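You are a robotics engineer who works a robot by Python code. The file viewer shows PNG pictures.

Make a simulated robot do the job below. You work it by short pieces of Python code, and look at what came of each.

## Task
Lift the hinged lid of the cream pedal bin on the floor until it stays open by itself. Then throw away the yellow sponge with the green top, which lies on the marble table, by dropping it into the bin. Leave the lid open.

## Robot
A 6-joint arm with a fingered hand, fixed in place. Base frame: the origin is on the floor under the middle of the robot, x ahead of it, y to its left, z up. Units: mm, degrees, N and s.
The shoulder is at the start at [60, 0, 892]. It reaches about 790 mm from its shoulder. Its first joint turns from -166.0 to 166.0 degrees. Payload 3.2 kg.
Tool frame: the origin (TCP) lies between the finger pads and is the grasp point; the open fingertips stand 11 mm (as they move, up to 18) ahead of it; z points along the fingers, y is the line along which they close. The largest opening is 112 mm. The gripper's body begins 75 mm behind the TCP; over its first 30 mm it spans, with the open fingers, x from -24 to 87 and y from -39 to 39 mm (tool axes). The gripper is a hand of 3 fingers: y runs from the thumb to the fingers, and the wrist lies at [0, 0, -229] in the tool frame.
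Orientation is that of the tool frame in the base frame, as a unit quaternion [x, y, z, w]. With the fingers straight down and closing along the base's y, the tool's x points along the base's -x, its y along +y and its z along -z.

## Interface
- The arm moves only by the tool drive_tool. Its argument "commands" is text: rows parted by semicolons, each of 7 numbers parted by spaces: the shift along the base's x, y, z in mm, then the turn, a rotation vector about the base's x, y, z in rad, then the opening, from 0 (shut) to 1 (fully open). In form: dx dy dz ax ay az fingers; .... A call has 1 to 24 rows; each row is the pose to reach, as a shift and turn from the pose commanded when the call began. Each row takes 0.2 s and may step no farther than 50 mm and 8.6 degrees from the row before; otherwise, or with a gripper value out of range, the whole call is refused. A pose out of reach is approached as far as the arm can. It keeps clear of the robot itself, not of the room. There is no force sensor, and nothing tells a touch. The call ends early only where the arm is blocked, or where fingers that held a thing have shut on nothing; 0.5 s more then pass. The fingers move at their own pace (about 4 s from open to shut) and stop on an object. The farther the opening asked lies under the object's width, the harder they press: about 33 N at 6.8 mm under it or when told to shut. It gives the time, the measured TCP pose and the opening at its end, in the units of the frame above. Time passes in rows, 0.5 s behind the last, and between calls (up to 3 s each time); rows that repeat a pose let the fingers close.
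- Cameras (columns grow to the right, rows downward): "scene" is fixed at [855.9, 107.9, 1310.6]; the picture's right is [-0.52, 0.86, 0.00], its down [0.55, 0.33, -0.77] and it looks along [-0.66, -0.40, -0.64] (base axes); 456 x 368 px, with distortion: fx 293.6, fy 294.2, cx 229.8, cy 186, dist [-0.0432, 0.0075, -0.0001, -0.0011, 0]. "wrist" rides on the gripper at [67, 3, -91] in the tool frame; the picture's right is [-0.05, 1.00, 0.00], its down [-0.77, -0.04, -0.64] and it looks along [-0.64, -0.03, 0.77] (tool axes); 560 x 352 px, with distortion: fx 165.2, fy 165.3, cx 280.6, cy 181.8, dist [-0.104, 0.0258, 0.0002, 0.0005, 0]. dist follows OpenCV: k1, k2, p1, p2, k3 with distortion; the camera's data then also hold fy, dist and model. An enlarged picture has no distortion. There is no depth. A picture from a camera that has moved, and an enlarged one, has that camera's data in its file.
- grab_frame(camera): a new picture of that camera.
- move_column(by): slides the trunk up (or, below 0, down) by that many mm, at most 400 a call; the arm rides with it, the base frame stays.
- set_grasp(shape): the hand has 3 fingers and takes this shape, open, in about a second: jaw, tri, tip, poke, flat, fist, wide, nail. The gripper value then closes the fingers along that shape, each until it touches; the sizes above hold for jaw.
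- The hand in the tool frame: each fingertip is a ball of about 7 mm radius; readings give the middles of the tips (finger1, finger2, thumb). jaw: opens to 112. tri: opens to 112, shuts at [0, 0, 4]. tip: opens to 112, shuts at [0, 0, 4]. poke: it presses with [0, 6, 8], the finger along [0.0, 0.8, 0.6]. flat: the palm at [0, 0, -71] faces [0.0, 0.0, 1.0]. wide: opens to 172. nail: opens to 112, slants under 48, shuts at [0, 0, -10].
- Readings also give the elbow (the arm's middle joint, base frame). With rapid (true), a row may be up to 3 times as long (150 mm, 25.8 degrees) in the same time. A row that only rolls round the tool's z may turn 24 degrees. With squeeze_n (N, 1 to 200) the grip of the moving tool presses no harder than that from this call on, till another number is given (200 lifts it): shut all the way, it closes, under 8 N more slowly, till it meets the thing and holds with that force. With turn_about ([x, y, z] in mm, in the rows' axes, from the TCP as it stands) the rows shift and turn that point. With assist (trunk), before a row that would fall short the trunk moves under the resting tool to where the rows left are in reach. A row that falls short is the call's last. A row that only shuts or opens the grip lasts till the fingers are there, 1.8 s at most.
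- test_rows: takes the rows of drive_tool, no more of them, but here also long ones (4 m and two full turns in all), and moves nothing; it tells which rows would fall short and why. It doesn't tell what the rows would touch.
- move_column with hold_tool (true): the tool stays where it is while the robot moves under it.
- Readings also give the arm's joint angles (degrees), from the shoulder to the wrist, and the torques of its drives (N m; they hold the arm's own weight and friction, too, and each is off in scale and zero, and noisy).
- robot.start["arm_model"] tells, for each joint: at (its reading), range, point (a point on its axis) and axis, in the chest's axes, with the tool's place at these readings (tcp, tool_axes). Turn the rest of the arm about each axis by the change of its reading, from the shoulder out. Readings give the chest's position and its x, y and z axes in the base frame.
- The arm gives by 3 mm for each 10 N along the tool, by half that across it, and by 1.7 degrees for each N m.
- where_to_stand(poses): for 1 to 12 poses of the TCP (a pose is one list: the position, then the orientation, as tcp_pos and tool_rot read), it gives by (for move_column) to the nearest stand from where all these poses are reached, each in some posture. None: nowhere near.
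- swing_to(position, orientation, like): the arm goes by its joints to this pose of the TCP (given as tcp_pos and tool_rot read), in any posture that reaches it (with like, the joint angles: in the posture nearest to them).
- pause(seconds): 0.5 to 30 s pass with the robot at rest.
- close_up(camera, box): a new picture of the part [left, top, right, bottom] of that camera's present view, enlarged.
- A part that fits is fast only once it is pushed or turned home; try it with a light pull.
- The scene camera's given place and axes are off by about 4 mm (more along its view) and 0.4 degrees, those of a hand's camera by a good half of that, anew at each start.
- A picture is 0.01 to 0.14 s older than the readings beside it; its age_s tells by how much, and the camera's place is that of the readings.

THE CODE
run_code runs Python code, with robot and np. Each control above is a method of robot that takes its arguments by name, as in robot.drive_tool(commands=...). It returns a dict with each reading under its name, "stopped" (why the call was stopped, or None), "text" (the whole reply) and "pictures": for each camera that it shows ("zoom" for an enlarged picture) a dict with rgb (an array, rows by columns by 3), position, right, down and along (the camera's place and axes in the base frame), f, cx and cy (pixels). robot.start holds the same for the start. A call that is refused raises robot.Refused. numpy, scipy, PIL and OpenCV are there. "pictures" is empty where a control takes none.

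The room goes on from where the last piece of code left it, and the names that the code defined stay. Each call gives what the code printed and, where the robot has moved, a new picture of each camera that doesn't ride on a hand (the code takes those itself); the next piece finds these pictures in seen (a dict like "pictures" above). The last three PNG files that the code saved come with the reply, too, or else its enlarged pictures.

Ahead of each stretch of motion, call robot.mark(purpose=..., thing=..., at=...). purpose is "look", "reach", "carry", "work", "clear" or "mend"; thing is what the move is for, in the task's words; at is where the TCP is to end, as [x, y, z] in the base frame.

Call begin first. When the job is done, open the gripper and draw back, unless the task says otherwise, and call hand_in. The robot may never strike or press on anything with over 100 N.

Request:
begin()

```text
The code runs in /workdir/runs/start0.
clock: 0.0
tcp_pos: [317.1, -19.2, 1049.5]
tool_rot: [0.0, 1.0, 0.0, 0.0]
grip_width: 112.1
shape: jaw
fingertips: [[9.7, 61.7, 4.7], [-10.0, 61.4, 4.3], [0.1, -63.0, 3.5]]
joint angles: [4.3, -4.6, 0.0, 82.3, -45.7, 128.1, -140.0]
joint torques: [-0.2, -4.22, 0.06, -4.16, -0.04, 0.02, -0.03]
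elbow: [69.5, -1.5, 1190.6]
trunk travel left (down, up): [-375.0, 215.0]
chest position: [-0.7, 1.4, 891.4]
chest axes: [[1.0, 0.0, 0.0], [0.0, 1.0, -0.0001], [0.0, 0.0001, 1.0]]
at 0 s; pictures: scene
```

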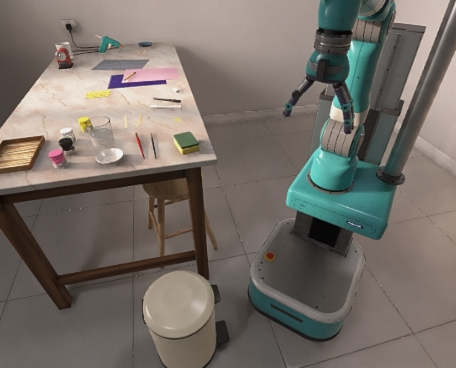

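```python
import pprint
from PIL import Image
print({k:v for k,v in robot.start.items() if k not in('pictures','text')})
p=robot.start['pictures']['scene']; print({k:v for k,v in p.items() if k!='rgb'})
def save(p,name,scale=1):
    im=Image.fromarray(np.asarray(p['rgb']).astype(np.uint8))
    if scale!=1: im=im.resize((int(im.width*scale),int(im.height*scale)),Image.LANCZOS)
    im.save(name)
z1=robot.close_up(camera='scene',box=[120,250,250,368]); print(z1['text'])
z1=z1['pictures']['zoom']; save(z1,'z1.png'); print({k:v for k,v in z1.items() if k!='rgb'}, z1['rgb'].shape)
z2=robot.close_up(camera='scene',box=[150,110,226,172])['pictures']['zoom']; save(z2,'z2.png')
w=robot.grab_frame(camera='wrist')['pictures']['wrist']; save(w,'w.png',2);print({k:v for k,v in w.items() if k!='rgb'})
```

```text
{'stopped': None, 'clock': 0.0, 'tcp_pos': [317.1, -19.2, 1049.5], 'tool_rot': [0.0, 1.0, 0.0, 0.0], 'grip_width': 112.1, 'shape': 'jaw', 'fingertips': [[9.7, 61.7, 4.7], [-10.0, 61.4, 4.3], [0.1, -63.0, 3.5]], 'joint angles': [4.3, -4.6, 0.0, 82.3, -45.7, 128.1, -140.0], 'joint torques': [-0.2, -4.22, 0.06, -4.16, -0.04, 0.02, -0.03], 'elbow': [69.5, -1.5, 1190.6], 'trunk travel left (down, up)': [-375.0, 215.0], 'chest position': [-0.7, 1.4, 891.4], 'chest axes': [[1.0, 0.0, 0.0], [0.0, 1.0, -0.0001], [0.0, 0.0001, 1.0]], 'arm_model': {'at': [4.26, -4.61, 0.0, 82.35, -45.74, 128.08, -140.0], 'range': [[-164.0, 164.0], [-84.0, 118.0], [0.0, 0.0], [2.0, 147.0], [-164.0, 164.0], [-164.0, 164.0], [-172.0, 172.0]], 'point': [[60.0, 0.0, -152.2], [60.0, -0.1, 0.1], [52.9, 0.5, 88.5], [70.0, -0.8, 297.6], [144.3, -6.3, 348.5], [317.4, -19.2, 386.2], [317.4, -19.2, 316.2]], 'axis': [[0.0, 0.0001, -1.0], [0.0742, 0.9972, 0.0001], [0.0, 0.0, 0.0], [0.0742, 0.9972, 0.0001], [0.9745, -0.0725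, 0.2124], [0.6636, 0.5566, -0.4998], [0.0002, 0.0005, -1.0]], 'slides': [False, False, False, False, False, False, False], 'tcp': [317.5, -19.1, 157.5], 'tool_axes': [[-1.0, 0.0004, -0.0002], [0.0004, 1.0, 0.0005], [0.0002, 0.0005, -1.0]]}}
{'position': array([ 855.9,  107.9, 1310.6]), 'right': array([-0.5166,  0.8562,  0.    ]), 'down': array([ 0.5463,  0.3296, -0.77  ]), 'along': array([-0.6593, -0.3978, -0.638 ]), 'f': 293.6, 'cx': 229.8, 'cy': 186.0, 'fy': 294.2, 'dist': array([-0.0432,  0.0075, -0.0001, -0.0011,  0.    ]), 'model': 'radial', 'age_s': 0.045}
3.07 times; it has an f, cx and cy of its own
{'position': array([ 855.9,  107.9, 1310.6]), 'right': array([-0.5166,  0.8562,  0.    ]), 'down': array([ 0.5463,  0.3296, -0.77  ]), 'along': array([-0.6593, -0.3978, -0.638 ]), 'f': 901.2, 'cx': 367.8, 'cy': -196.7, 'age_s': 0.045} (373, 456, 3)
{'position': array([ 248.2,  -15.7, 1139.7]), 'right': array([4.60e-02, 9.99e-01, 7.00e-04]), 'down': array([ 0.7703, -0.0359,  0.6367]), 'along': array([ 0.6361, -0.0287, -0.7712]), 'f': 165.2, 'cx': 280.6, 'cy': 181.8, 'fy': 165.3, 'dist': array([-0.104 ,  0.0258,  0.0002,  0.0005,  0.    ]), 'model': 'radial', 'age_s': 0.017}
at 0 s; pictures: z1.png, z2.png, w.png
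```

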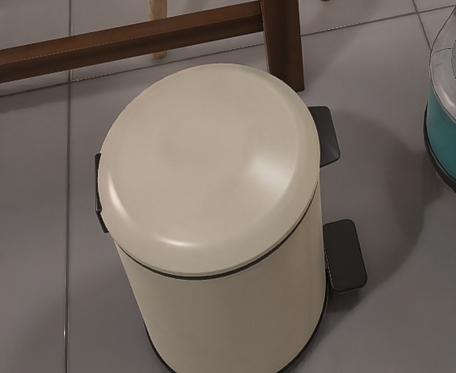

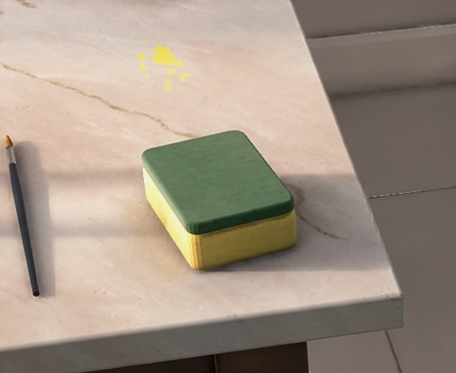

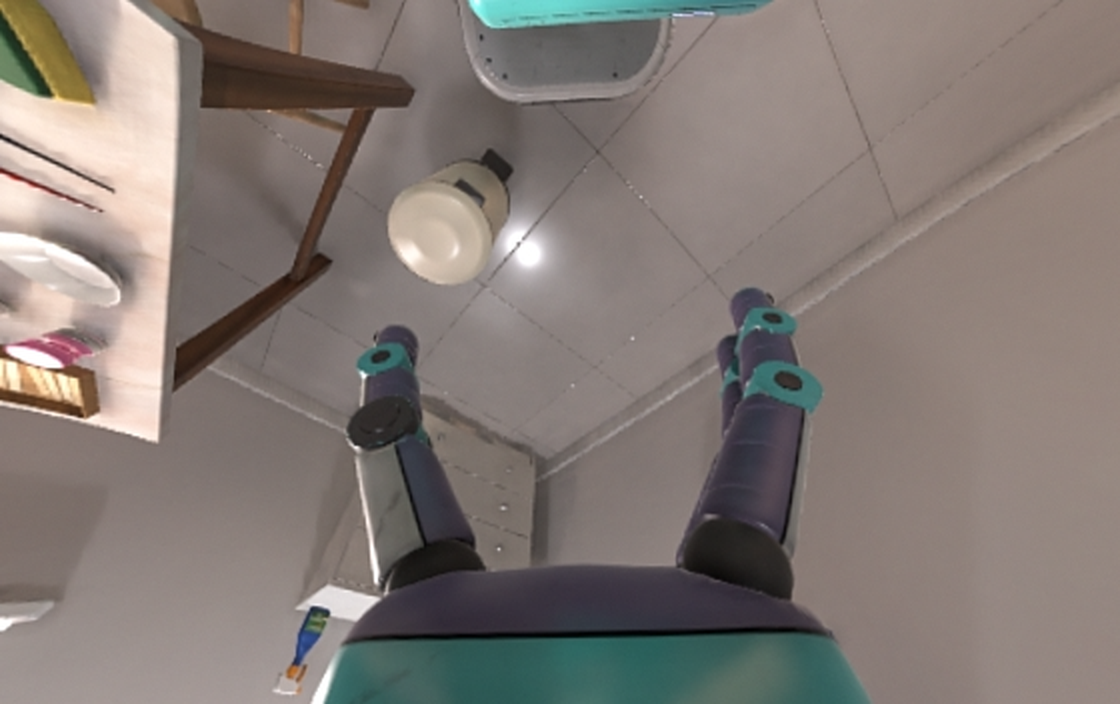

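```python
import cv2
from scipy.spatial.transform import Rotation as Rot
def ray(p,u,v):
    fy=p.get('fy',p['f'])
    if 'dist' in p and p['dist'] is not None:
        K=np.array([[p['f'],0,p['cx']],[0,fy,p['cy']],[0,0,1.]])
        x,y=cv2.undistortPointsIter(np.array([[[u,v]]],float),K,np.array(p['dist'],float),None,None,(3,100,1e-9))[0,0]
    else: x,y=(u-p['cx'])/p['f'],(v-p['cy'])/fy
    d=np.array(p['right'])*x+np.array(p['down'])*y+np.array(p['along'])
    return np.array(p['position'],float),d/np.linalg.norm(d)
def onz(p,u,v,z):
    o,d=ray(p,u,v); return o+d*(z-o[2])/d[2]
def proj(p,P):
    P=np.atleast_2d(P).astype(float)-np.array(p['position'])
    c=np.stack([P@np.array(p[k]) for k in('right','down','along')],1)
    x,y=c[:,0]/c[:,2],c[:,1]/c[:,2]
    if 'dist' in p:
        k1,k2,p1,p2,k3=p['dist']; r2=x*x+y*y; s=1+k1*r2+k2*r2**2+k3*r2**3
        x,y=x*s+2*p1*x*y+p2*(r2+2*x*x), y*s+p1*(r2+2*y*y)+2*p2*x*y
    return np.stack([p['f']*x+p['cx'],p.get('fy',p['f'])*y+p['cy']],1)
def tri(*obs):
    A=np.zeros((3,3));b=np.zeros(3);R=[]
    for p,u,v in obs:
        o,d=ray(p,u,v);M=np.eye(3)-np.outer(d,d);A+=M;b+=M@o;R.append((o,M))
    X=np.linalg.solve(A,b); return X,[round(float(np.linalg.norm(M@(X-o))),1) for o,M in R]
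np.set_printoptions(precision=1,suppress=True)
def cu(cam,box,name,scale=2):
    p=robot.close_up(camera=cam,box=box)['pictures']['zoom']; save(p,name,scale); print(name,p['rgb'].shape,p['f']); return p
wz1=cu('wrist',[180,70,270,150],'a.png')
sz1=cu('scene',[175,265,251,326],'b.png')
sz2=cu('scene',[125,275,201,336],'c.png')
```

```text
a.png (350, 560, 3) 647.8
b.png (373, 456, 3) 1744.6
c.png (373, 456, 3) 1729.3
at 0 s; pictures: a.png, b.png, c.png
```

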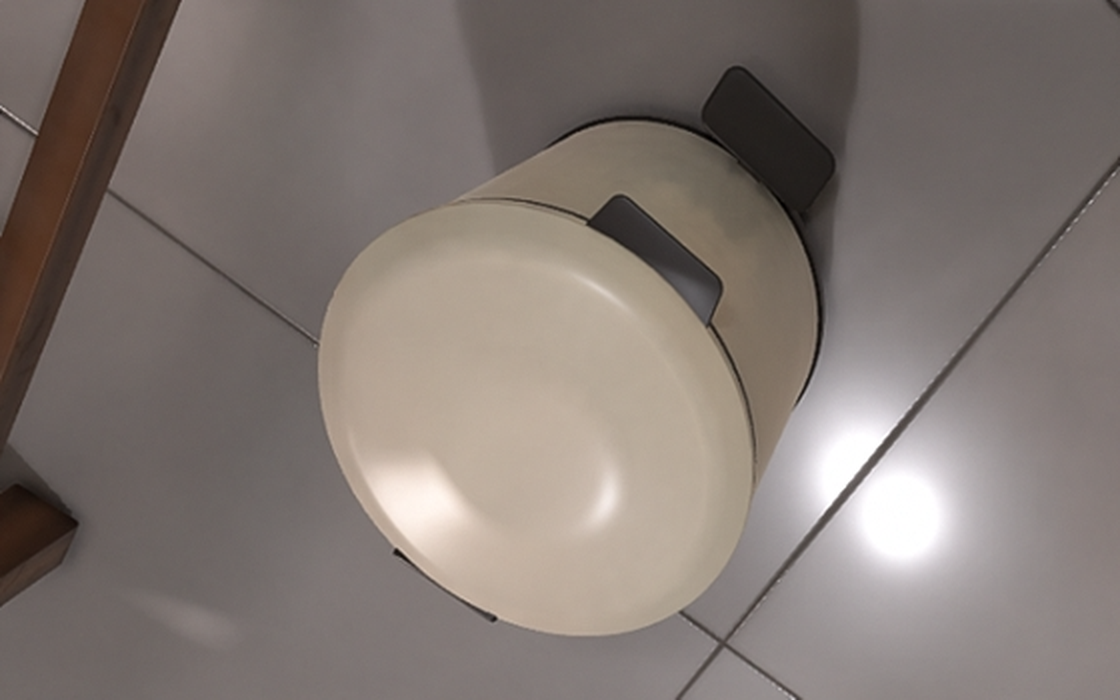

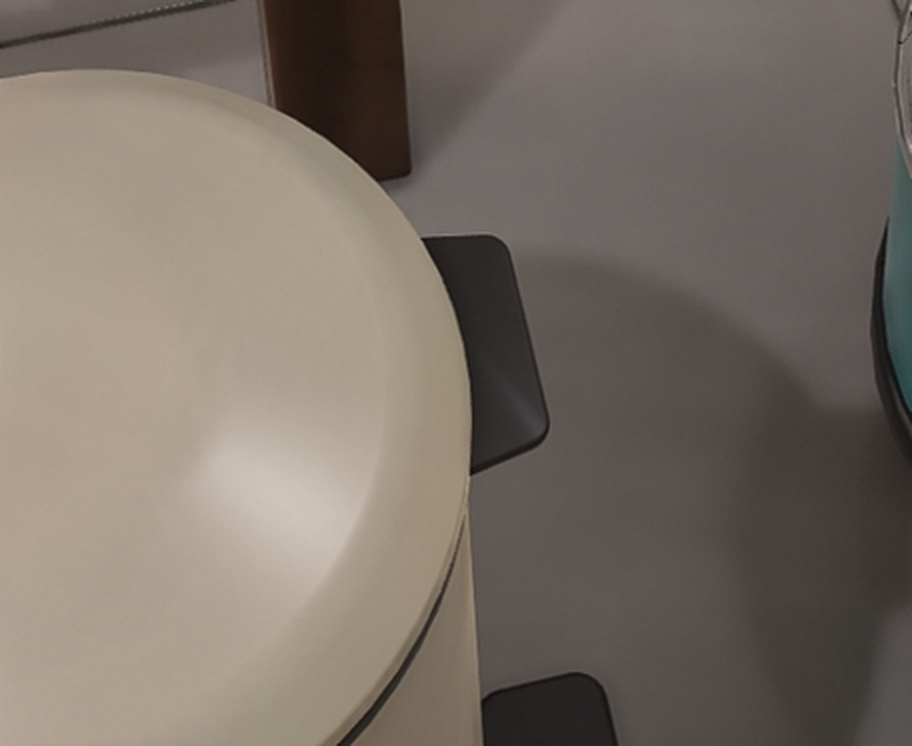

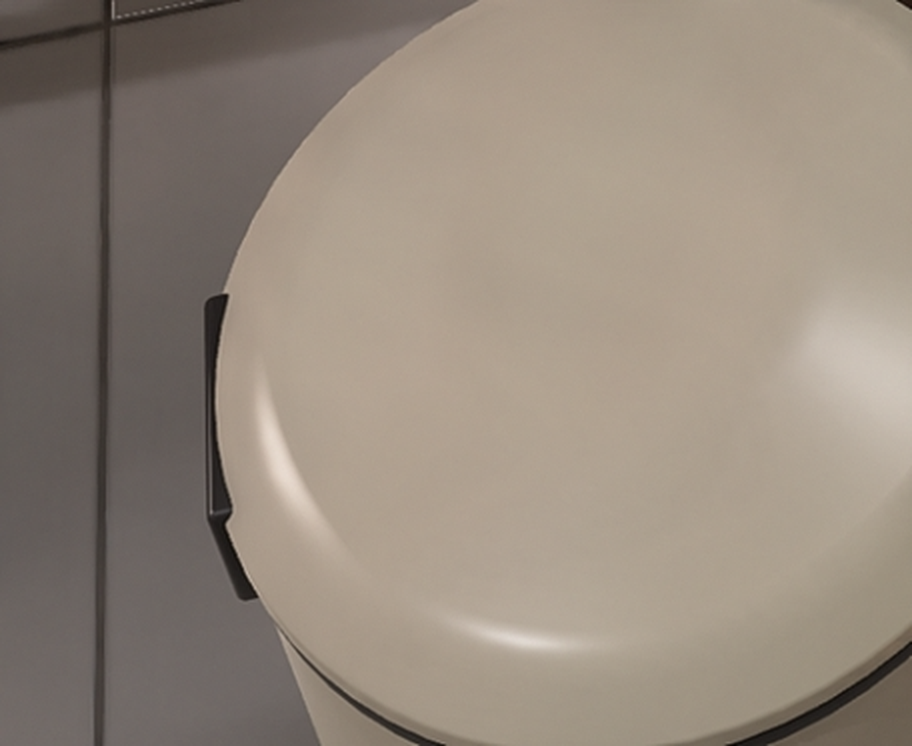

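```python
h=lambda p,u,v:(p,(u+.5)/2-.5,(v+.5)/2-.5)
T1=tri(h(wz1,620,191),h(sz1,505,234));T2=tri(h(wz1,725,281),h(sz1,552,438))
print(T1,T2)
print('tab roots',tri(h(wz1,587,224),h(sz1,422,239)),tri(h(wz1,708,325),h(sz1,471,472)))
H1=tri(h(wz1,393,552),h(sz2,206,298));H2=tri(h(wz1,494,623),h(sz2,210,516));print(H1,H2)
print('pedal',tri(h(wz1,737,63),(z1,352,218)),tri(h(wz1,838,160),(z1,369,283)))
# rim circle
wr=[(470,201),(520,205),(560,214),(720,345),(740,395),(752,450),(750,510),(730,570),(690,608),(640,630),(590,636),(540,631),(440,588),(380,530),(345,470),(325,410),(319,360),(330,300),(365,252),(410,217)]
for z in (380,400,420,440):
    P=np.array([onz(*h(wz1,u,v),z) for u,v in wr])[:,:2]
    A=np.c_[2*P,np.ones(len(P))];s=np.linalg.lstsq(A,(P**2).sum(1),rcond=None)[0];r=np.sqrt(s[2]+s[0]**2+s[1]**2)
    sr=[(100,170),(106,140),(125,107),(160,79),(215,63),(265,73),(300,98),(318,135),(319,175),(305,210),(275,244),(235,268),(190,276),(150,268),(120,247),(103,215)]
    Q=np.array([onz(z1,u,v,z) for u,v in sr])[:,:2]
    A=np.c_[2*Q,np.ones(len(Q))];t=np.linalg.lstsq(A,(Q**2).sum(1),rcond=None)[0];r2=np.sqrt(t[2]+t[0]**2+t[1]**2)
    print(z,s[:2],r,np.std(np.linalg.norm(P-s[:2],axis=1)),t[:2],r2,np.std(np.linalg.norm(Q-t[:2],axis=1)))
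wz2=cu('wrist',[0,0,120,75],'a.png')
sz3=cu('scene',[100,110,250,300],'b.png')
```

```text
(array([ 366.3, -241.7,  343. ]), [0.7, 0.7]) (array([ 413.4, -194.8,  338.6]), [0.5, 0.5])
tab roots (array([ 381. , -263.2,  343. ]), [0.3, 0.3]) (array([ 435.3, -208.8,  340.2]), [0.7, 0.7])
(array([ 557.2, -434.8,  345.5]), [1.3, 1.3]) (array([ 606.1, -384.2,  349.6]), [1.6, 1.6])
pedal (array([ 338.6, -229.5,   23.9]), [1.2, 1.2]) (array([ 401.4, -164.8,   20.7]), [0.3, 0.3])
380 [ 483.3 -306.1] 120.97416994747994 0.8821648795843958 [ 507.4 -305. ] 121.71553793050266 1.525519651378656
400 [ 477.1 -298.4] 117.78938200625406 0.8589408469508276 [ 514.9 -296.1] 119.09968712606492 1.4927339292343689
420 [ 470.9 -290.8] 114.60459406502775 0.8357168143172562 [ 522.3 -287.2] 116.483836321629 1.4599482070901257
440 [ 464.7 -283.2] 111.41980612380021 0.8124927816836777 [ 529.8 -278.4] 113.86798551719043 1.4271624849458566
a.png (350, 560, 3) 645.0
b.png (373, 456, 3) 569.8
at 0 s; pictures: a.png, b.png
```

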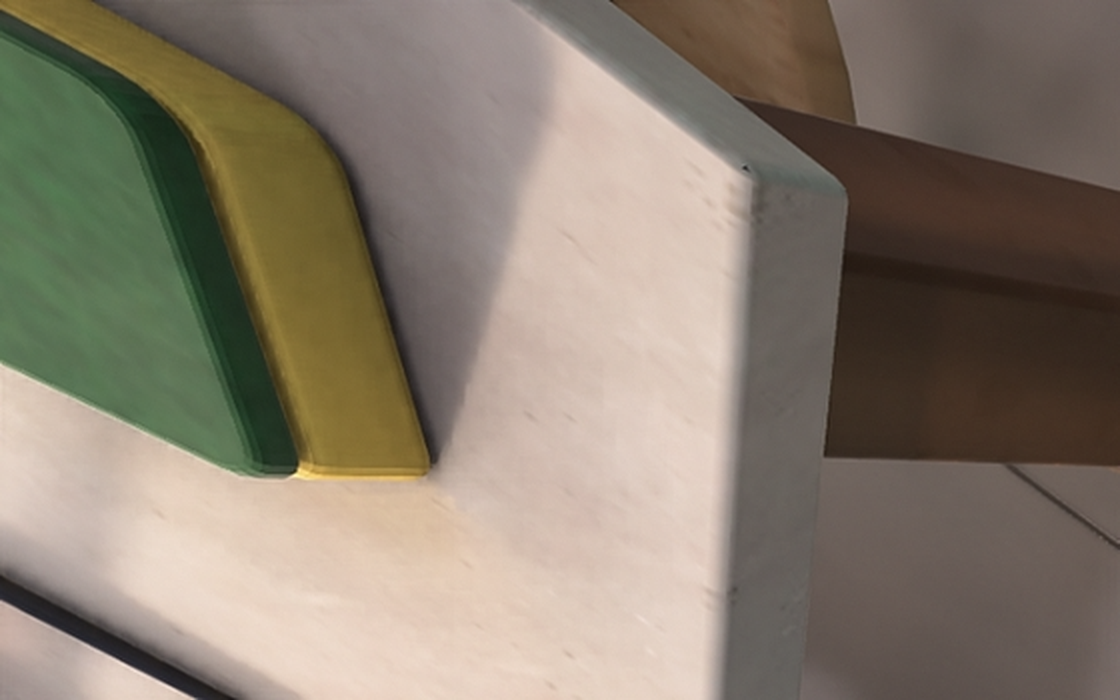

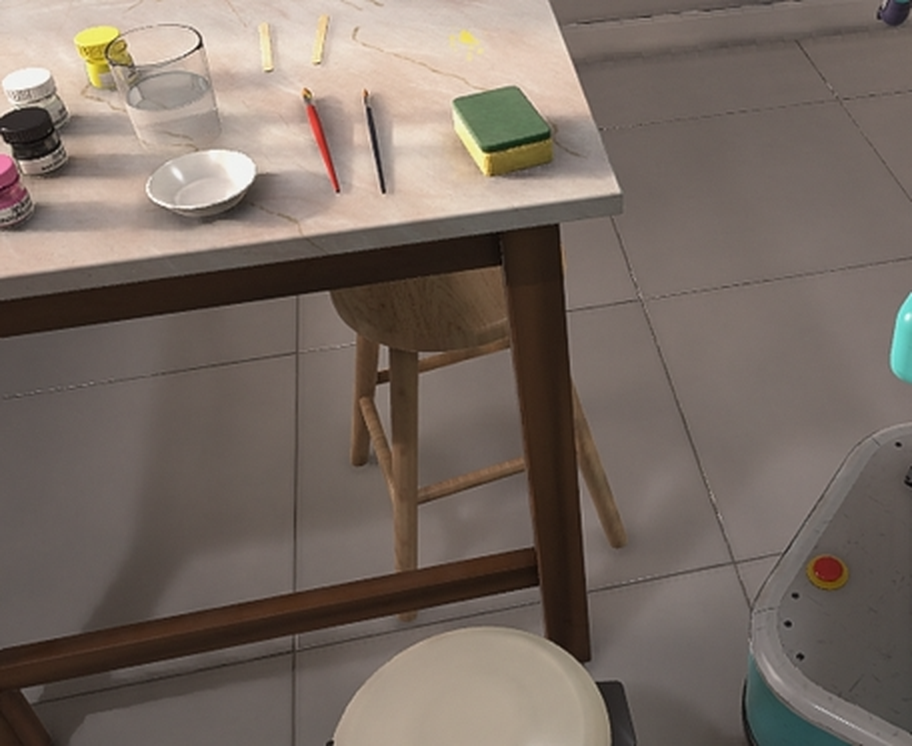

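```python
C=tri(h(wz2,750,170),(z2,401,294));print('table corner top',C)
print('table corner bottom',tri(h(wz2,848,192),(z2,403,326)))
print('sponge top near-left',tri(h(wz2,250,477),(z2,190,225)))
print('sponge top near-right',tri(h(wz2,120,97),(z2,297,200)))
print('sponge bot near-left',tri(h(wz2,433,477),(z2,196,272)))
print('sponge bot near-right',tri(h(wz2,335,135),(z2,299,245)))
zt=C[0][2]
for u,v in [(139,151),(241,127),(297,200),(190,225)]: print([onz(z2,u,v,zt+d) for d in (30,35)])
S=robot.start['pictures']['scene']
print('table edges',onz(z2,0,349,zt),onz(z2,291,0,zt),onz(S,0,189,zt),onz(S,174,45,zt))
print('leg foot',onz(*h(sz1,411,176),0),onz(S,71,307,0))
print('bowl',onz(*h(sz3,202,180),zt+20),'glass',onz(*h(sz3,170,135),zt),'brush',onz(z2,36,295,zt),onz(z2,10,140,zt))
print('base',onz(S,250,285,180),onz(S,300,325,180),onz(S,340,315,180))
```

```text
table corner top (array([ 179.5, -351.2,  752.1]), [0.1, 0.1])
table corner bottom (array([ 180. , -350.6,  730.9]), [0.5, 0.5])
sponge top near-left (array([ 223. , -462.9,  785.6]), [1.0, 1.0])
sponge top near-right (array([ 172. , -426.2,  786.9]), [1.2, 1.2])
sponge bot near-left (array([ 222.5, -462.9,  753.4]), [0.5, 0.5])
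sponge bot near-right (array([ 171.7, -427.1,  755.4]), [0.5, 0.5])
[array([ 170.5, -542.9,  782.1]), array([ 176.9, -536.7,  787.1])]
[array([ 115.6, -508.3,  782.1]), array([ 122.6, -502.4,  787.1])]
[array([ 167.1, -429.4,  782.1]), array([ 173.6, -424.3,  787.1])]
[array([ 219.9, -465.2,  782.1]), array([ 225.9, -459.8,  787.1])]
table edges [ 335.1 -507.6  752.1] [ -95.4 -625.5  752.1] [ 648.3 -825.3  752.1] [ -882.4 -1413.    752.1]
leg foot [ 190.3 -415.9    0. ] [ 656.3 -889.3    0. ]
bowl [ 371.3 -648.5  772.1] glass [ 316.9 -761.   752.1] brush [ 286.4 -526.   752.1] [ 163.2 -659.3  752.1]
base [ 213.8 -177.7  180. ] [268.2  71.4 180. ] [149.1 194.9 180. ]
at 0 s; pictures: none, as the robot has not moved
```

```python
hz=cu('scene',[270,55,370,140],'a.png')
F=np.array([-1,1,0])/2**.5; Sx=np.array([1,1,0])/2**.5; Z=np.array([0,0,1.])
for z in (340,345,350):
    P=np.array([onz(*h(wz1,u,v),z) for u,v in wr])[:,:2]
    A=np.c_[2*P,np.ones(len(P))];s=np.linalg.lstsq(A,(P**2).sum(1),rcond=None)[0];r=np.sqrt(s[2]+s[0]**2+s[1]**2)
    Q=np.array([onz(z1,u,v,z) for u,v in sr])[:,:2]
    A=np.c_[2*Q,np.ones(len(Q))];t=np.linalg.lstsq(A,(Q**2).sum(1),rcond=None)[0];r2=np.sqrt(t[2]+t[0]**2+t[1]**2)
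    print(z,s[:2],round(r,1),t[:2],round(r2,1))
fs=lambda P:np.array([P@F,P@Sx,P[2]])
W=lambda f,s,z:f*F+s*Sx+z*Z
for n,P in dict(T1=T1,T2=T2,H1=H1,H2=H2).items(): print(n,fs(P[0]))
am=robot.start['arm_model']
def fk(q,chest=np.array([-0.7,1.4,891.4])):
    R=np.eye(3);t=np.zeros(3);pts=[]
    for i in range(7):
        a=np.array(am['axis'][i]);p=np.array(am['point'][i])
        pts.append(R@p+t+chest)
        if np.linalg.norm(a)<.5: continue
        Ri=Rot.from_rotvec(a/np.linalg.norm(a)*np.radians(q[i]-am['at'][i])).as_matrix()
        t=R@(p-Ri@p)+t;R=R@Ri
    return R@np.array(am['tcp'])+t+chest,R@np.array(am['tool_axes']).T,pts
from scipy.optimize import least_squares
idx=[0,1,3,4,5,6]
def ik(P,R,q0,dz=0):
    ch=np.array([-0.7,1.4,891.4+dz])
    lo=np.array(am['range'])[idx,0];hi=np.array(am['range'])[idx,1]
    def full(x): q=np.zeros(7);q[idx]=x;return q
    def e(x):
        p,r,_=fk(full(x),ch);return np.r_[p-P,200*Rot.from_matrix(r@R.T).as_rotvec()]
    s=least_squares(e,np.clip(np.array(q0)[idx],lo+.01,hi-.01),bounds=(lo,hi));return full(s.x),np.linalg.norm(s.fun)
def ori(alpha,yaw=0):
    a=np.radians(alpha);z=-F*np.cos(a)-Z*np.sin(a);y=F*np.sin(a)-Z*np.cos(a)
    return Rot.from_euler('z',yaw,degrees=True).as_matrix()@np.c_[np.cross(y,z),y,z]
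tipo=np.array([0,62,4.5])
Hf,Hz,S0=-698,342,122
for dz in (0,-100,-200):
    print('dz',dz);q=np.array(am['at'])
    for th,al in [(-4,40),(15,40),(30,40),(45,40),(60,38),(75,35),(90,30),(100,25),(110,22)]:
        R=ori(al);tip=W(Hf+255*np.cos(np.radians(th)),S0,Hz+255*np.sin(np.radians(th)));P=tip-R@tipo
        q,e=ik(P,R,q,dz);print(th,al,P,q,round(e,1),fk(q,np.array([0,0,891.4+dz]))[2][5])
```

```text
a.png (373, 456, 3) 1253.9
340 [ 495.7 -321.4] 127.3 [ 492.4 -322.7] 126.9
345 [ 494.2 -319.5] 126.5 [ 494.3 -320.5] 126.3
350 [ 492.6 -317.6] 125.8 [ 496.1 -318.3] 125.6
T1 [-430.    88.1  343. ]
T2 [-430.1  154.5  338.6]
H1 [-701.5   86.6  345.5]
H2 [-700.3  156.9  349.6]
dz 0
-4 40 [ 425.7 -253.2  374.6] [  28.3  104.4    0.    83.5   33.6  -67.7 -158.8] 0.0 [ 302.5 -130.7  521.6]
15 40 [ 431.4 -258.9  458.4] [  28.8   87.9    0.   102.5   33.8  -70.5 -157.2] 0.0 [ 308.2 -136.4  605.4]
30 40 [ 449.4 -276.9  519.9] [  30.1   76.     0.   108.6   31.3  -63.9 -161.2] 0.0 [ 326.2 -154.4  666.9]
45 40 [ 478.1 -305.5  572.7] [  31.8   67.     0.   106.9   28.1  -51.3 -168.5] 0.0 [ 354.9 -183.1  719.7]
60 38 [ 514.2 -341.6  614.5] [  34.2   63.6    0.    99.6   23.4  -41.9 -172. ] 5.8 [ 381.3 -217.9  752.7]
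75 35 [ 555.7 -383.2  641.7] [  36.8   65.6    0.    86.3   15.5  -32.5 -172. ] 13.9 [ 409.7 -261.1  768.6]
90 30 [ 599.  -426.5  652.9] [  38.4   73.6    0.    66.4    9.   -24.  -172. ] 17.9 [ 442.  -302.4  764.2]
100 25 [ 626.8 -454.2  651.2] [  39.1   83.6    0.    47.     5.   -18.5 -172. ] 19.5 [ 462.2 -326.5  746.4]
110 22 [ 655.  -482.4  640.8] [  39.4  101.4    0.    10.8   -5.8   -0.2 -172. ] 26.2 [ 475.4 -341.6  732.3]
dz -100
-4 40 [ 425.7 -253.2  374.6] [  28.3   84.9    0.   107.3   34.7  -72.7 -155.9] 0.0 [ 302.5 -130.7  521.6]
15 40 [ 431.4 -258.9  458.4] [  28.8   68.4    0.   119.9   33.3  -68.1 -158.6] 0.0 [ 308.2 -136.4  605.4]
30 40 [ 449.4 -276.9  519.9] [  30.1   56.4    0.   121.7   30.3  -56.2 -165.7] 0.0 [ 326.2 -154.4  666.9]
45 40 [ 478.1 -305.5  572.7] [  32.6   48.7    0.   116.7   25.2  -42.3 -172. ] 5.5 [ 349.1 -185.   716.8]
60 38 [ 514.2 -341.6  614.5] [  35.9   46.8    0.   106.9   15.8  -31.3 -172. ] 15.1 [ 372.1 -225.5  750. ]
75 35 [ 555.7 -383.2  641.7] [  37.9   50.4    0.    91.3    7.5  -20.2 -172. ] 19.1 [ 405.7 -268.7  769.8]
90 30 [ 599.  -426.5  652.9] [  38.8   59.2    0.    72.2    2.6  -13.3 -172. ] 19.9 [ 441.5 -307.1  766.5]
100 25 [ 626.8 -454.2  651.2] [  39.2   68.1    0.    57.     1.   -11.7 -172. ] 20.1 [ 463.  -329.   747.8]
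110 22 [ 655.  -482.4  640.8] [  36.8   88.     0.    18.4  -55.5   11.  -127.3] 0.0 [ 505.7 -333.9  726.4]
dz -200
-4 40 [ 425.7 -253.2  374.6] [  21.9   63.4    0.   119.7 -164.    58.7  -20.1] 29.3 [ 338.1 -111.7  531.1]
15 40 [ 431.4 -258.9  458.4] [  24.8   46.5    0.   127.7 -164.    50.   -21. ] 18.9 [ 330.8 -124.9  614. ]
30 40 [ 449.4 -276.9  519.9] [  28.8   36.3    0.   126.4 -164.    38.5  -21.2] 6.7 [ 334.  -150.4  670.4]
45 40 [ 478.1 -305.5  572.7] [  31.9   31.5    0.   117.5 -156.5   24.   -25.4] 0.0 [ 354.8 -183.1  719.7]
60 38 [ 514.2 -341.6  614.5] [  33.4   32.7    0.   104.  -134.9   14.1  -44.3] 0.0 [ 387.4 -215.7  755.3]
75 35 [ 555.7 -383.2  641.7] [ 34.7  38.9   0.   87.4 -98.5   9.8 -80.4] 0.0 [ 423.9 -252.2  772.8]
90 30 [ 599.  -426.5  652.9] [  35.8   49.1    0.    68.8  -75.6    9.6 -104.7] 0.0 [ 459.6 -287.9  767.3]
100 25 [ 626.8 -454.2  651.2] [  36.3   58.     0.    55.2  -77.8    9.4 -103.3] 0.0 [ 480.9 -309.1  747.9]
110 22 [ 655.  -482.4  640.8] [  36.8   74.2    0.    26.   -36.7   16.4 -149.2] 0.0 [ 505.7 -333.9  726.5]
at 0 s; pictures: a.png
```

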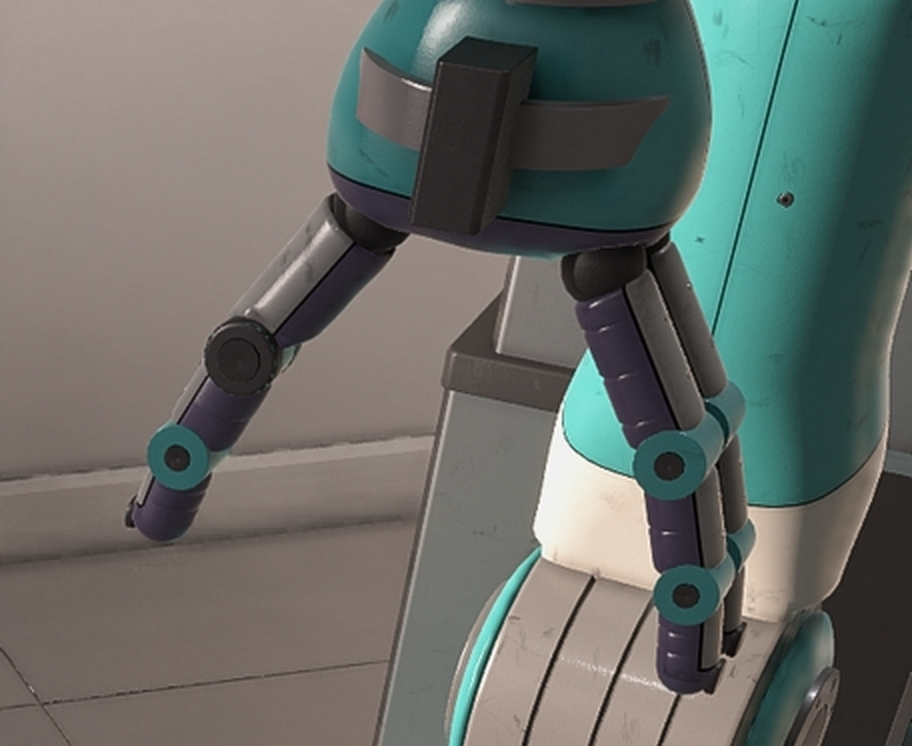

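```python
def onx(p,u,v,x):
    o,d=ray(p,u,v); return o+d*(x-o[0])/d[0]
T0=np.array([317.1,-19.2,1049.5]);R0=Rot.from_quat([0,1,0,0]).as_matrix()
for n,(u,v,x) in dict(base=(603,275,327),j1=(668,467,336),j2=(686,594,335),tip=(685,668,327),tb=(370,215,317),t1=(238,355,327),t2=(177,458,326),tt=(161,516,317)).items():
    print(n,R0.T@(onx(*h(hz,u,v),x)-T0))
save(robot.grab_frame(camera='scene')['pictures']['scene'],'a.png',2.5)
rz=cu('scene',[235,130,410,345],'b.png')
wz3=cu('wrist',[200,0,400,80],'c.png')
```

```text
base [ -9.9  28.4 -71.2]
j1 [-18.9  51.8 -38.8]
j2 [-17.9  61.9 -12.4]
tip [-9.9 64.9  8. ]
tb [  0.1 -23.9 -70.8]
t1 [ -9.9 -45.  -38.9]
t2 [ -8.9 -56.2 -11.5]
tt [  0.1 -61.3   8. ]
b.png (373, 456, 3) 496.4
c.png (350, 560, 3) 414.3
at 0 s; pictures: a.png, b.png, c.png
```

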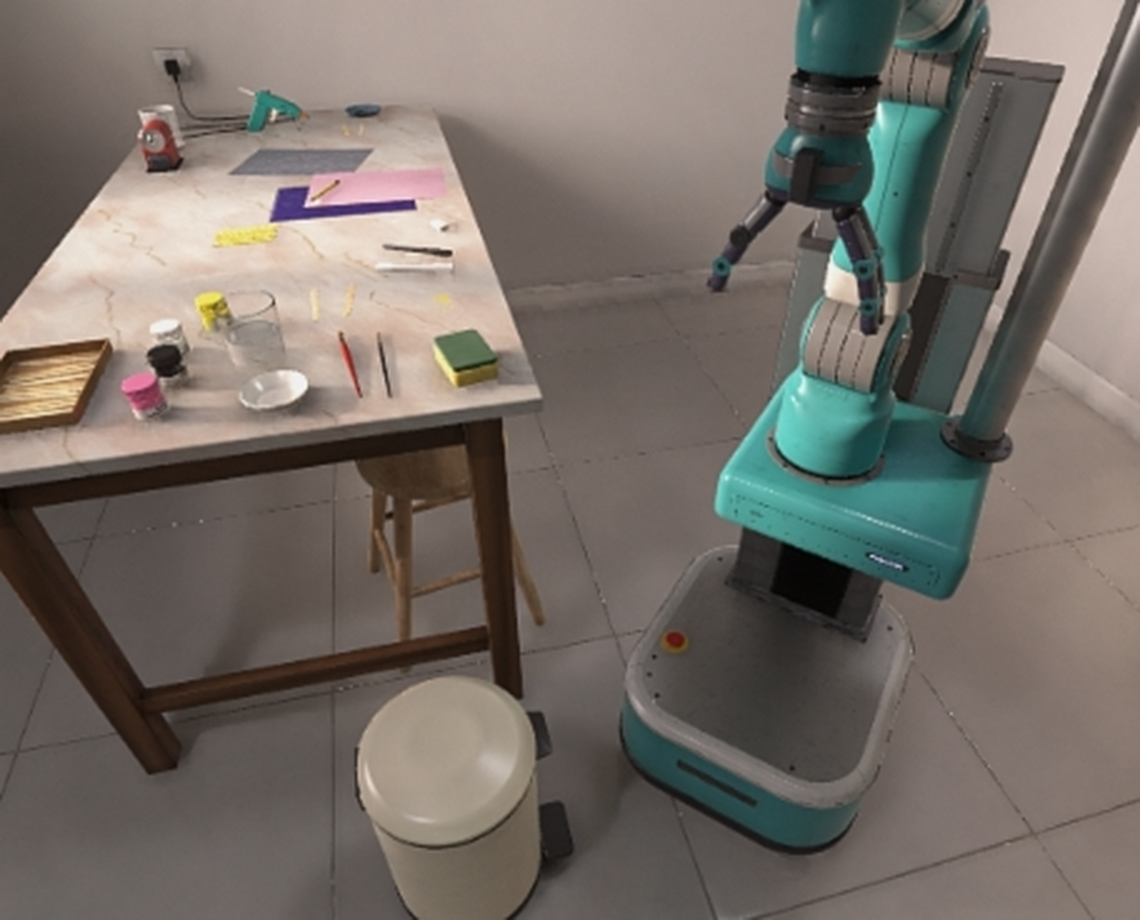

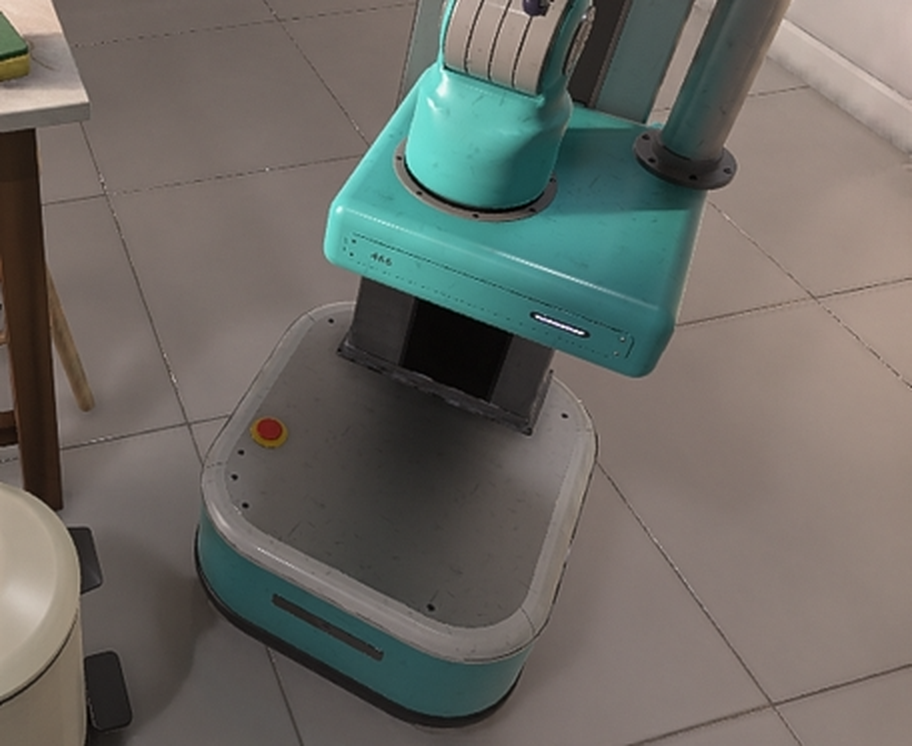

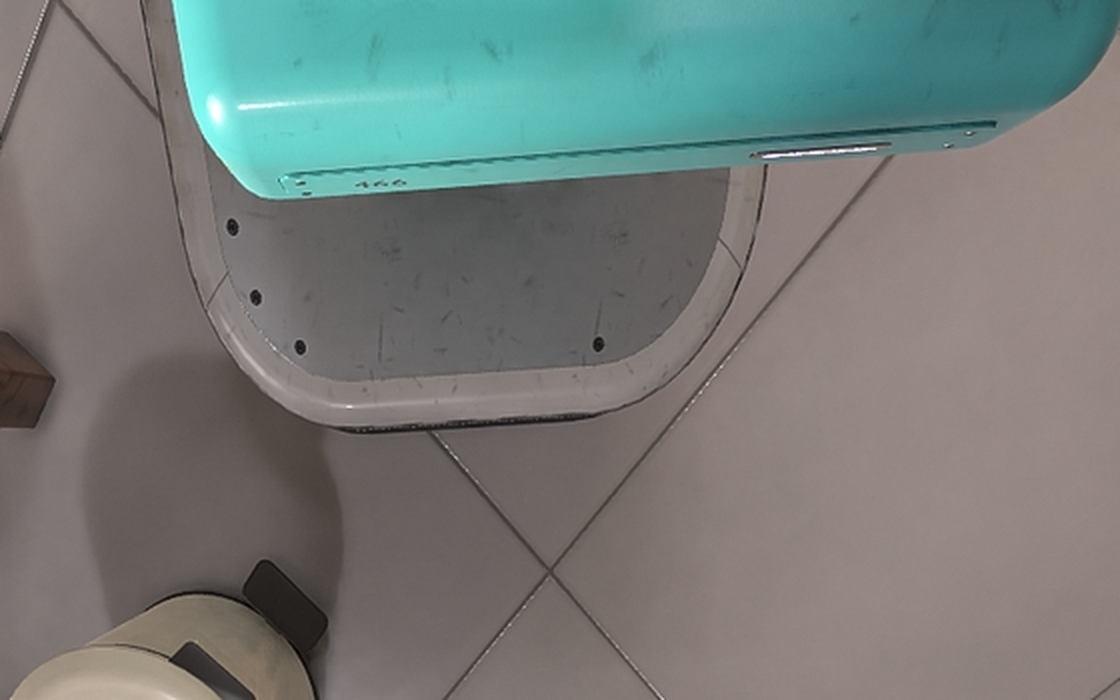

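```python
def ori(alpha,yaw=0,roll=0):
    a=np.radians(alpha);z=-F*np.cos(a)-Z*np.sin(a);y=F*np.sin(a)-Z*np.cos(a)
    return Rot.from_euler('z',yaw,degrees=True).as_matrix()@np.c_[np.cross(y,z),y,z]@Rot.from_euler('z',roll,degrees=True).as_matrix()
tipo=np.array([0,52,8.])
q=np.array([28.3,104.4,0,83.5,33.6,-67.7,-158.8])
for th,al,yw,rl in [(-8,33,0,0),(0,33,0,0),(15,31,0,0),(30,28,2,0),(45,25,4,0),(60,22,6,0),(75,19,8,2),(90,16,9,4),(100,14,9,5),(110,12,9,6)]:
    R=ori(al,yw,rl);tip=W(Hf+255*np.cos(np.radians(th)),S0,Hz+255*np.sin(np.radians(th)));P=tip-R@tipo
    q,e=ik(P,R,q);print(th,al,P,q,round(e,1),fk(q)[2][5],fk(q)[2][3])
q0=np.array(am['at'])
for zt_,ft,al in [(420,-400,45),(480,-400,45),(550,-400,45),(480,-380,55)]:
    R=ori(al);P=W(ft,S0,zt_)-R@tipo;q1,e=ik(P,R,[28,90,0,100,33,-60,-158]);print('end',P,q1,e)
    for t in np.linspace(0,1,9):
        p,r,_=fk(q0+(q1-q0)*t);d=(P-T0)/np.linalg.norm(P-T0)
        print('  ',p,fs(p+r@tipo),round(np.linalg.norm(np.cross(p-T0,d))))
```

```text
-8 33 [ 416.6 -244.   354.5] [  26.4  113.5    0.    76.1   39.1  -78.2 -154.6] 0.0 [ 280.9 -108.4  479. ] [ 290.  -113.1  742.3]
0 33 [ 414.8 -242.3  390. ] [  26.2  106.2    0.    87.6   40.7  -83.2 -151.4] 0.0 [ 279.1 -106.7  514.5] [ 305.6 -119.8  776.3]
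15 31 [ 419.7 -247.2  456.7] [  26.4   94.6    0.   102.5   42.9  -89.8 -148. ] 0.0 [ 281.1 -108.6  574.5] [ 320.9 -128.5  834.1]
30 28 [ 436.4 -263.   519.2] [  28.9   84.2    0.   110.9   40.   -91.6 -149. ] 0.0 [ 288.6 -125.3  626.5] [ 319.8 -142.6  887.5]
45 25 [ 463.4 -289.5  572.8] [  32.    75.5    0.   112.5   33.8  -86.6 -153.5] 0.0 [ 307.  -153.5  669.5] [ 309.2 -155.   932.9]
60 22 [ 499.  -324.7  614. ] [  35.    70.3    0.   107.    25.8  -77.2 -158.5] 0.0 [ 334.2 -191.3  699.7] [ 296.6 -165.1  959.1]
75 19 [ 539.5 -367.7  640.1] [  37.9   70.5    0.    94.8   17.   -65.9 -159.8] 0.0 [ 366.8 -237.6  714.5] [ 288.3 -176.6  958.5]
90 16 [ 583.  -414.1  649.1] [  39.6   76.7    0.    75.     9.3  -53.5 -159.5] 0.0 [ 405.2 -284.9  712.1] [ 287.  -187.2  926.3]
100 14 [ 612.3 -445.1  645.3] [  40.3   85.4    0.    55.2    4.2  -42.8 -159.4] 0.0 [ 432.8 -314.7  700.6] [ 286.4 -190.8  881.3]
110 12 [ 640.7 -475.1  633.9] [  40.7  105.     0.    13.9  -10.1  -19.7 -155.6] 7.5 [ 455.2 -338.8  685.6] [ 269.3 -179.1  782.3]
end [ 391.1 -218.6  462.4] [  25.9   85.4    0.   114.3   36.   -75.2 -151.9] 4.0850510655602916e-13
   [ 316.8  -17.7 1048.9] [-199.8  248.3 1040.9] 2
   [393.5 -53.5 973.5] [-272.7  267.9  961.9] 66
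   [458.7 -79.6 886.2] [-333.8  287.9  872.7] 120
   [ 505.9 -100.7  794. ] [-381.1  301.8  778.3] 156
   [ 531.2 -122.9  704.1] [-415.4  302.3  684.8] 170
   [ 531.3 -149.7  621.9] [-437.   283.3  597.3] 160
   [ 505.2 -179.6  551.7] [-443.6  242.8  520.7] 125
   [ 455.5 -205.6  497.8] [-431.7  185.3  460.2] 68
   [ 391.1 -218.6  462.4] [-400.  122.  420.] 0
end [ 391.1 -218.6  522.4] [  25.9   73.6    0.   125.1   35.7  -74.1 -152.6] 2.1705223192101336e-13
   [ 316.8  -17.7 1048.9] [-199.8  248.3 1040.9] 2
   [386.1 -52.5 975.7] [-266.8  263.4  964.1] 58
   [445.  -77.2 893.2] [-322.4  279.9  879.7] 105
   [488.  -96.7 808.1] [-365.6  291.8  792.4] 137
   [ 511.3 -117.4  727. ] [-397.5  291.9  707.6] 150
   [ 512.4 -143.4  654.4] [-419.1  274.2  629.9] 142
   [ 490.  -173.5  594.2] [-428.5  236.2  563.2] 110
   [ 446.9 -201.5  549.6] [-422.6  182.   512.1] 60
   [ 391.1 -218.6  522.4] [-400.  122.  480.] 0
end [ 391.1 -218.6  592.4] [  25.9   58.7    0.   134.9   34.5  -68.1 -156.1] 1.824272812756876e-13
   [ 316.8  -17.7 1048.9] [-199.8  248.3 1040.9] 2
   [376.9 -50.6 980.3] [-258.9  258.2  968.9] 48
   [428.5 -73.7 905.4] [-308.1  270.6  892. ] 88
   [466.8 -91.6 829.8] [-346.9  280.   814.1] 116
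   [ 488.8 -110.7  759.3] [-376.7  279.9  739.8] 129
   [ 492.  -135.4  697.5] [-398.8  264.4  672.9] 124
   [ 474.9 -165.5  647.6] [-411.9  230.2  616.6] 97
   [ 439.  -195.9  612. ] [-412.8  179.8  574.5] 53
   [ 391.1 -218.6  592.4] [-400.  122.  550.] 0
end [ 381.8 -209.3  516.4] [  27.2   69.1    0.   124.9   28.6  -56.6 -159.3] 4.714737120186457e-13
   [ 316.8  -17.7 1048.9] [-199.8  248.3 1040.9] 2
   [378.9 -52.  978.8] [-261.4  258.9  967.7] 53
   [430.9 -78.  899.9] [-312.7  269.3  887.3] 95
   [468.3 -98.5 817.4] [-352.1  275.6  803.3] 122
   [ 488.5 -118.1  737.2] [-380.3  273.1  720.4] 134
   [ 489.7 -140.1  663.8] [-398.1  257.1  642.9] 127
   [ 471.  -165.3  600.6] [-405.1  225.1  574.5] 100
   [ 433.5 -190.3  550.6] [-399.5  178.   518.9] 56
   [ 381.8 -209.3  516.4] [-380.  122.  480.] 0
at 0 s; pictures: none, as the robot has not moved
```

```python
def pose(tip,R): return [*map(float,tip-R@tipo),*map(float,Rot.from_matrix(R).as_quat())]
arcpt=lambda th,r:W(Hf+r*np.cos(np.radians(th)),S0,Hz+r*np.sin(np.radians(th)))
ws=robot.where_to_stand(poses=[pose(W(-412,S0,308),ori(35)),pose(W(-441,S0,308),ori(33)),pose(arcpt(15,255),ori(31)),pose(arcpt(30,255),ori(28,2)),pose(arcpt(45,255),ori(25,4)),pose(arcpt(100,250),ori(14,9,5))])
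print(ws['text'])
if ws.get('by')==0 or abs(ws.get('by') or 0)<1 and ws.get('by') is not None:
    ps=pose(W(-400,S0,420),ori(42))
    q1,e=ik(np.array(ps[:3]),ori(42),[28,90,0,100,33,-60,-158])
    robot.mark(purpose='reach',thing='hinged lid of the cream pedal bin',at=ps[:3])
    st=robot.swing_to(position=ps[:3],orientation=ps[3:],like=[float(x) for x in q1]);print(st['text'])
    w2=robot.grab_frame(camera='wrist')['pictures']['wrist'];save(w2,'w.png',2)
```

```text
by: -100.0
at 0 s; pictures: scene
```

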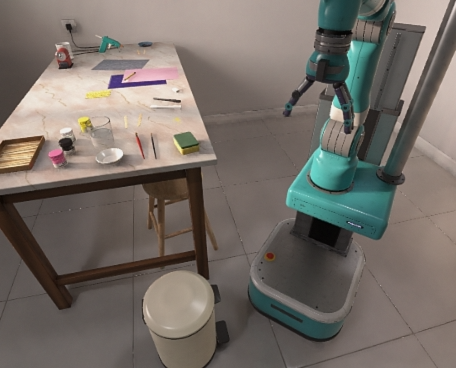

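```python
def down(yaw,tilt=0,az=0):
    # fingers down, yaw about z; tilt leans the fingertips outward along azimuth az
    ax=np.array([np.sin(np.radians(az)),-np.cos(np.radians(az)),0])
    return Rot.from_rotvec(ax*np.radians(tilt)).as_matrix()@Rot.from_euler('z',yaw,degrees=True).as_matrix()@R0
tp=lambda P,R:[*map(float,P),*map(float,Rot.from_matrix(R).as_quat())]
L={'a35':pose(W(-412,S0,308),ori(35)),'a40':pose(W(-415,S0,315),ori(40)),'a45':pose(W(-415,S0,315),ori(45)),'b33':pose(W(-441,S0,308),ori(33)),'b38':pose(W(-441,S0,308),ori(38)),'15':pose(arcpt(15,255),ori(31)),'30':pose(arcpt(30,255),ori(28,2)),'45':pose(arcpt(45,255),ori(25,4)),'100':pose(arcpt(100,250),ori(14,9,5)),
'pre':pose(W(-400,S0,420),ori(42)),'sp':tp([172,-483,772],down(56-180)),'spup':tp([172,-483,840],down(56-180)),'drop':tp([480,-305,390],down(-100,20,-36))}
for k,v in L.items(): print(k,robot.where_to_stand(poses=[v])['text'])
print(robot.where_to_stand(poses=[L[k] for k in('a35','b33','15','30','45','100','pre','sp','spup','drop')])['text'])
print(robot.where_to_stand(poses=[L[k] for k in('a40','b38','15','30','45','100','pre','sp','spup','drop')])['text'])
```

```text
a35 by: -100.0
a40 by: 0.0
a45 by: 0.0
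b33 by: -100.0
b38 by: -100.0
15 by: 0.0
30 by: 0.0
45 by: 0.0
100 by: -200.0
pre by: 0.0
sp by: 100.0
spup by: 200.0
drop by: -200.0
by: 0.0
by: 0.0
at 0 s; pictures: scene
```

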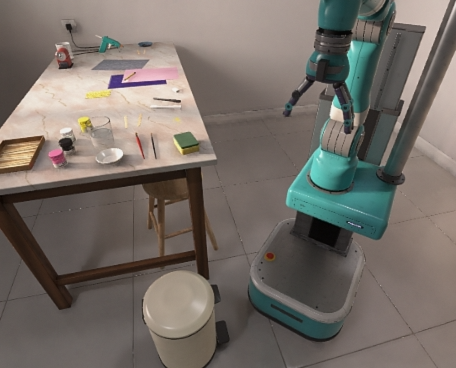

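```python
ps=pose(W(-400,S0,420),ori(42))
q1,e=ik(np.array(ps[:3]),ori(42),[28,90,0,100,33,-60,-158])
robot.mark(purpose='reach',thing='hinged lid of the cream pedal bin',at=ps[:3])
st=robot.swing_to(position=ps[:3],orientation=ps[3:],like=[float(x) for x in q1]);print(st['text'])
w2=robot.grab_frame(camera='wrist')['pictures']['wrist'];save(w2,'w.png',2)
```

```text
clock: 4.0
tcp_pos: [388.5, -217.0, 464.3]
tool_rot: [-0.353, 0.843, -0.376, 0.154]
grip_width: 112.1
shape: jaw
fingertips: [[10.2, 62.7, 5.0], [-10.1, 63.3, 4.1], [0.6, -64.0, 4.5]]
joint angles: [24.9, 87.5, 0.0, 114.6, 39.2, -81.7, -148.9]
joint torques: [-0.19, -10.27, 0.04, 0.52, 0.11, -0.43, 0.02]
elbow: [329.3, -125.4, 870.6]
trunk travel left (down, up): [-375.0, 215.0]
chest position: [-0.7, 1.4, 891.4]
chest axes: [[1.0, 0.0, 0.0], [0.0, 1.0, 0.0], [0.0, 0.0, 1.0]]
at 4 s; pictures: scene, w.png
```

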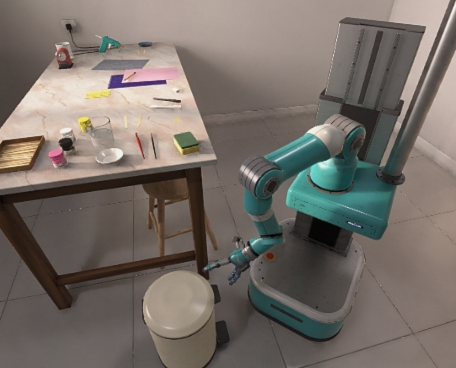

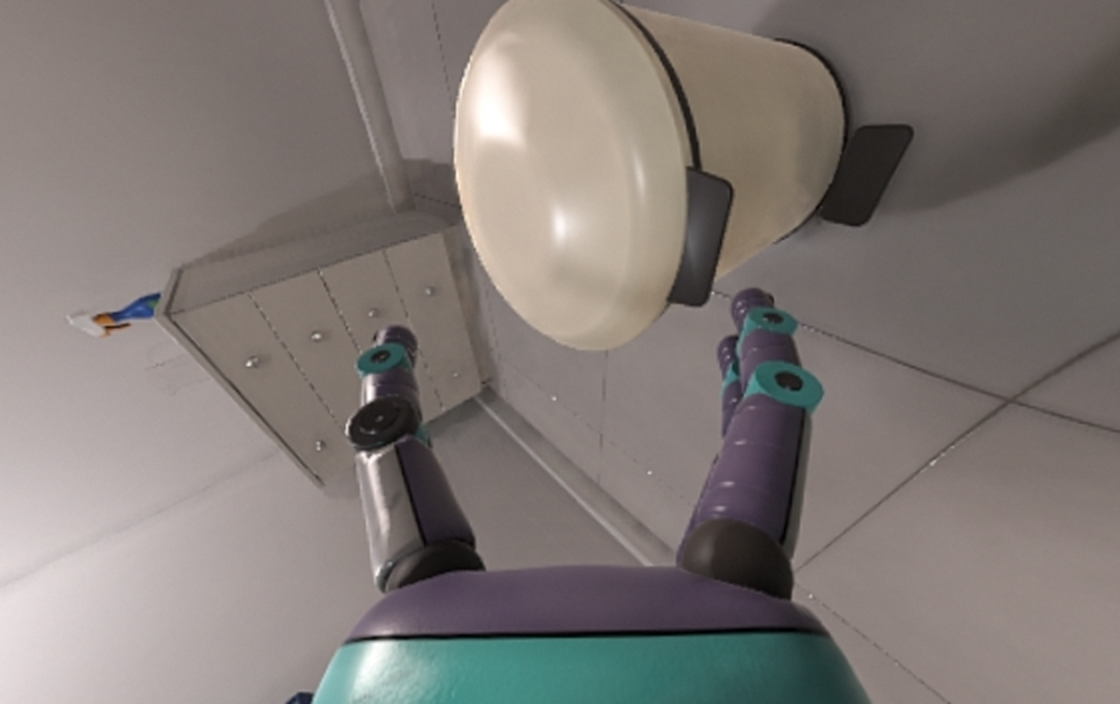

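```python
wz4=cu('wrist',[290,65,420,165],'a.png')
im=cv2.imread('a.png')
for P in [T1[0],T2[0]]+[W(-575.6+126.4*np.cos(a),123+126.4*np.sin(a),345) for a in np.linspace(-1,1,21)]:
    u,v=proj(wz4,P)[0]*2+.5;cv2.circle(im,(int(u),int(v)),3,(0,0,255),-1)
cv2.imwrite('a.png',im)
```

```text
a.png (350, 560, 3) 513.6
at 4 s; pictures: a.png
```

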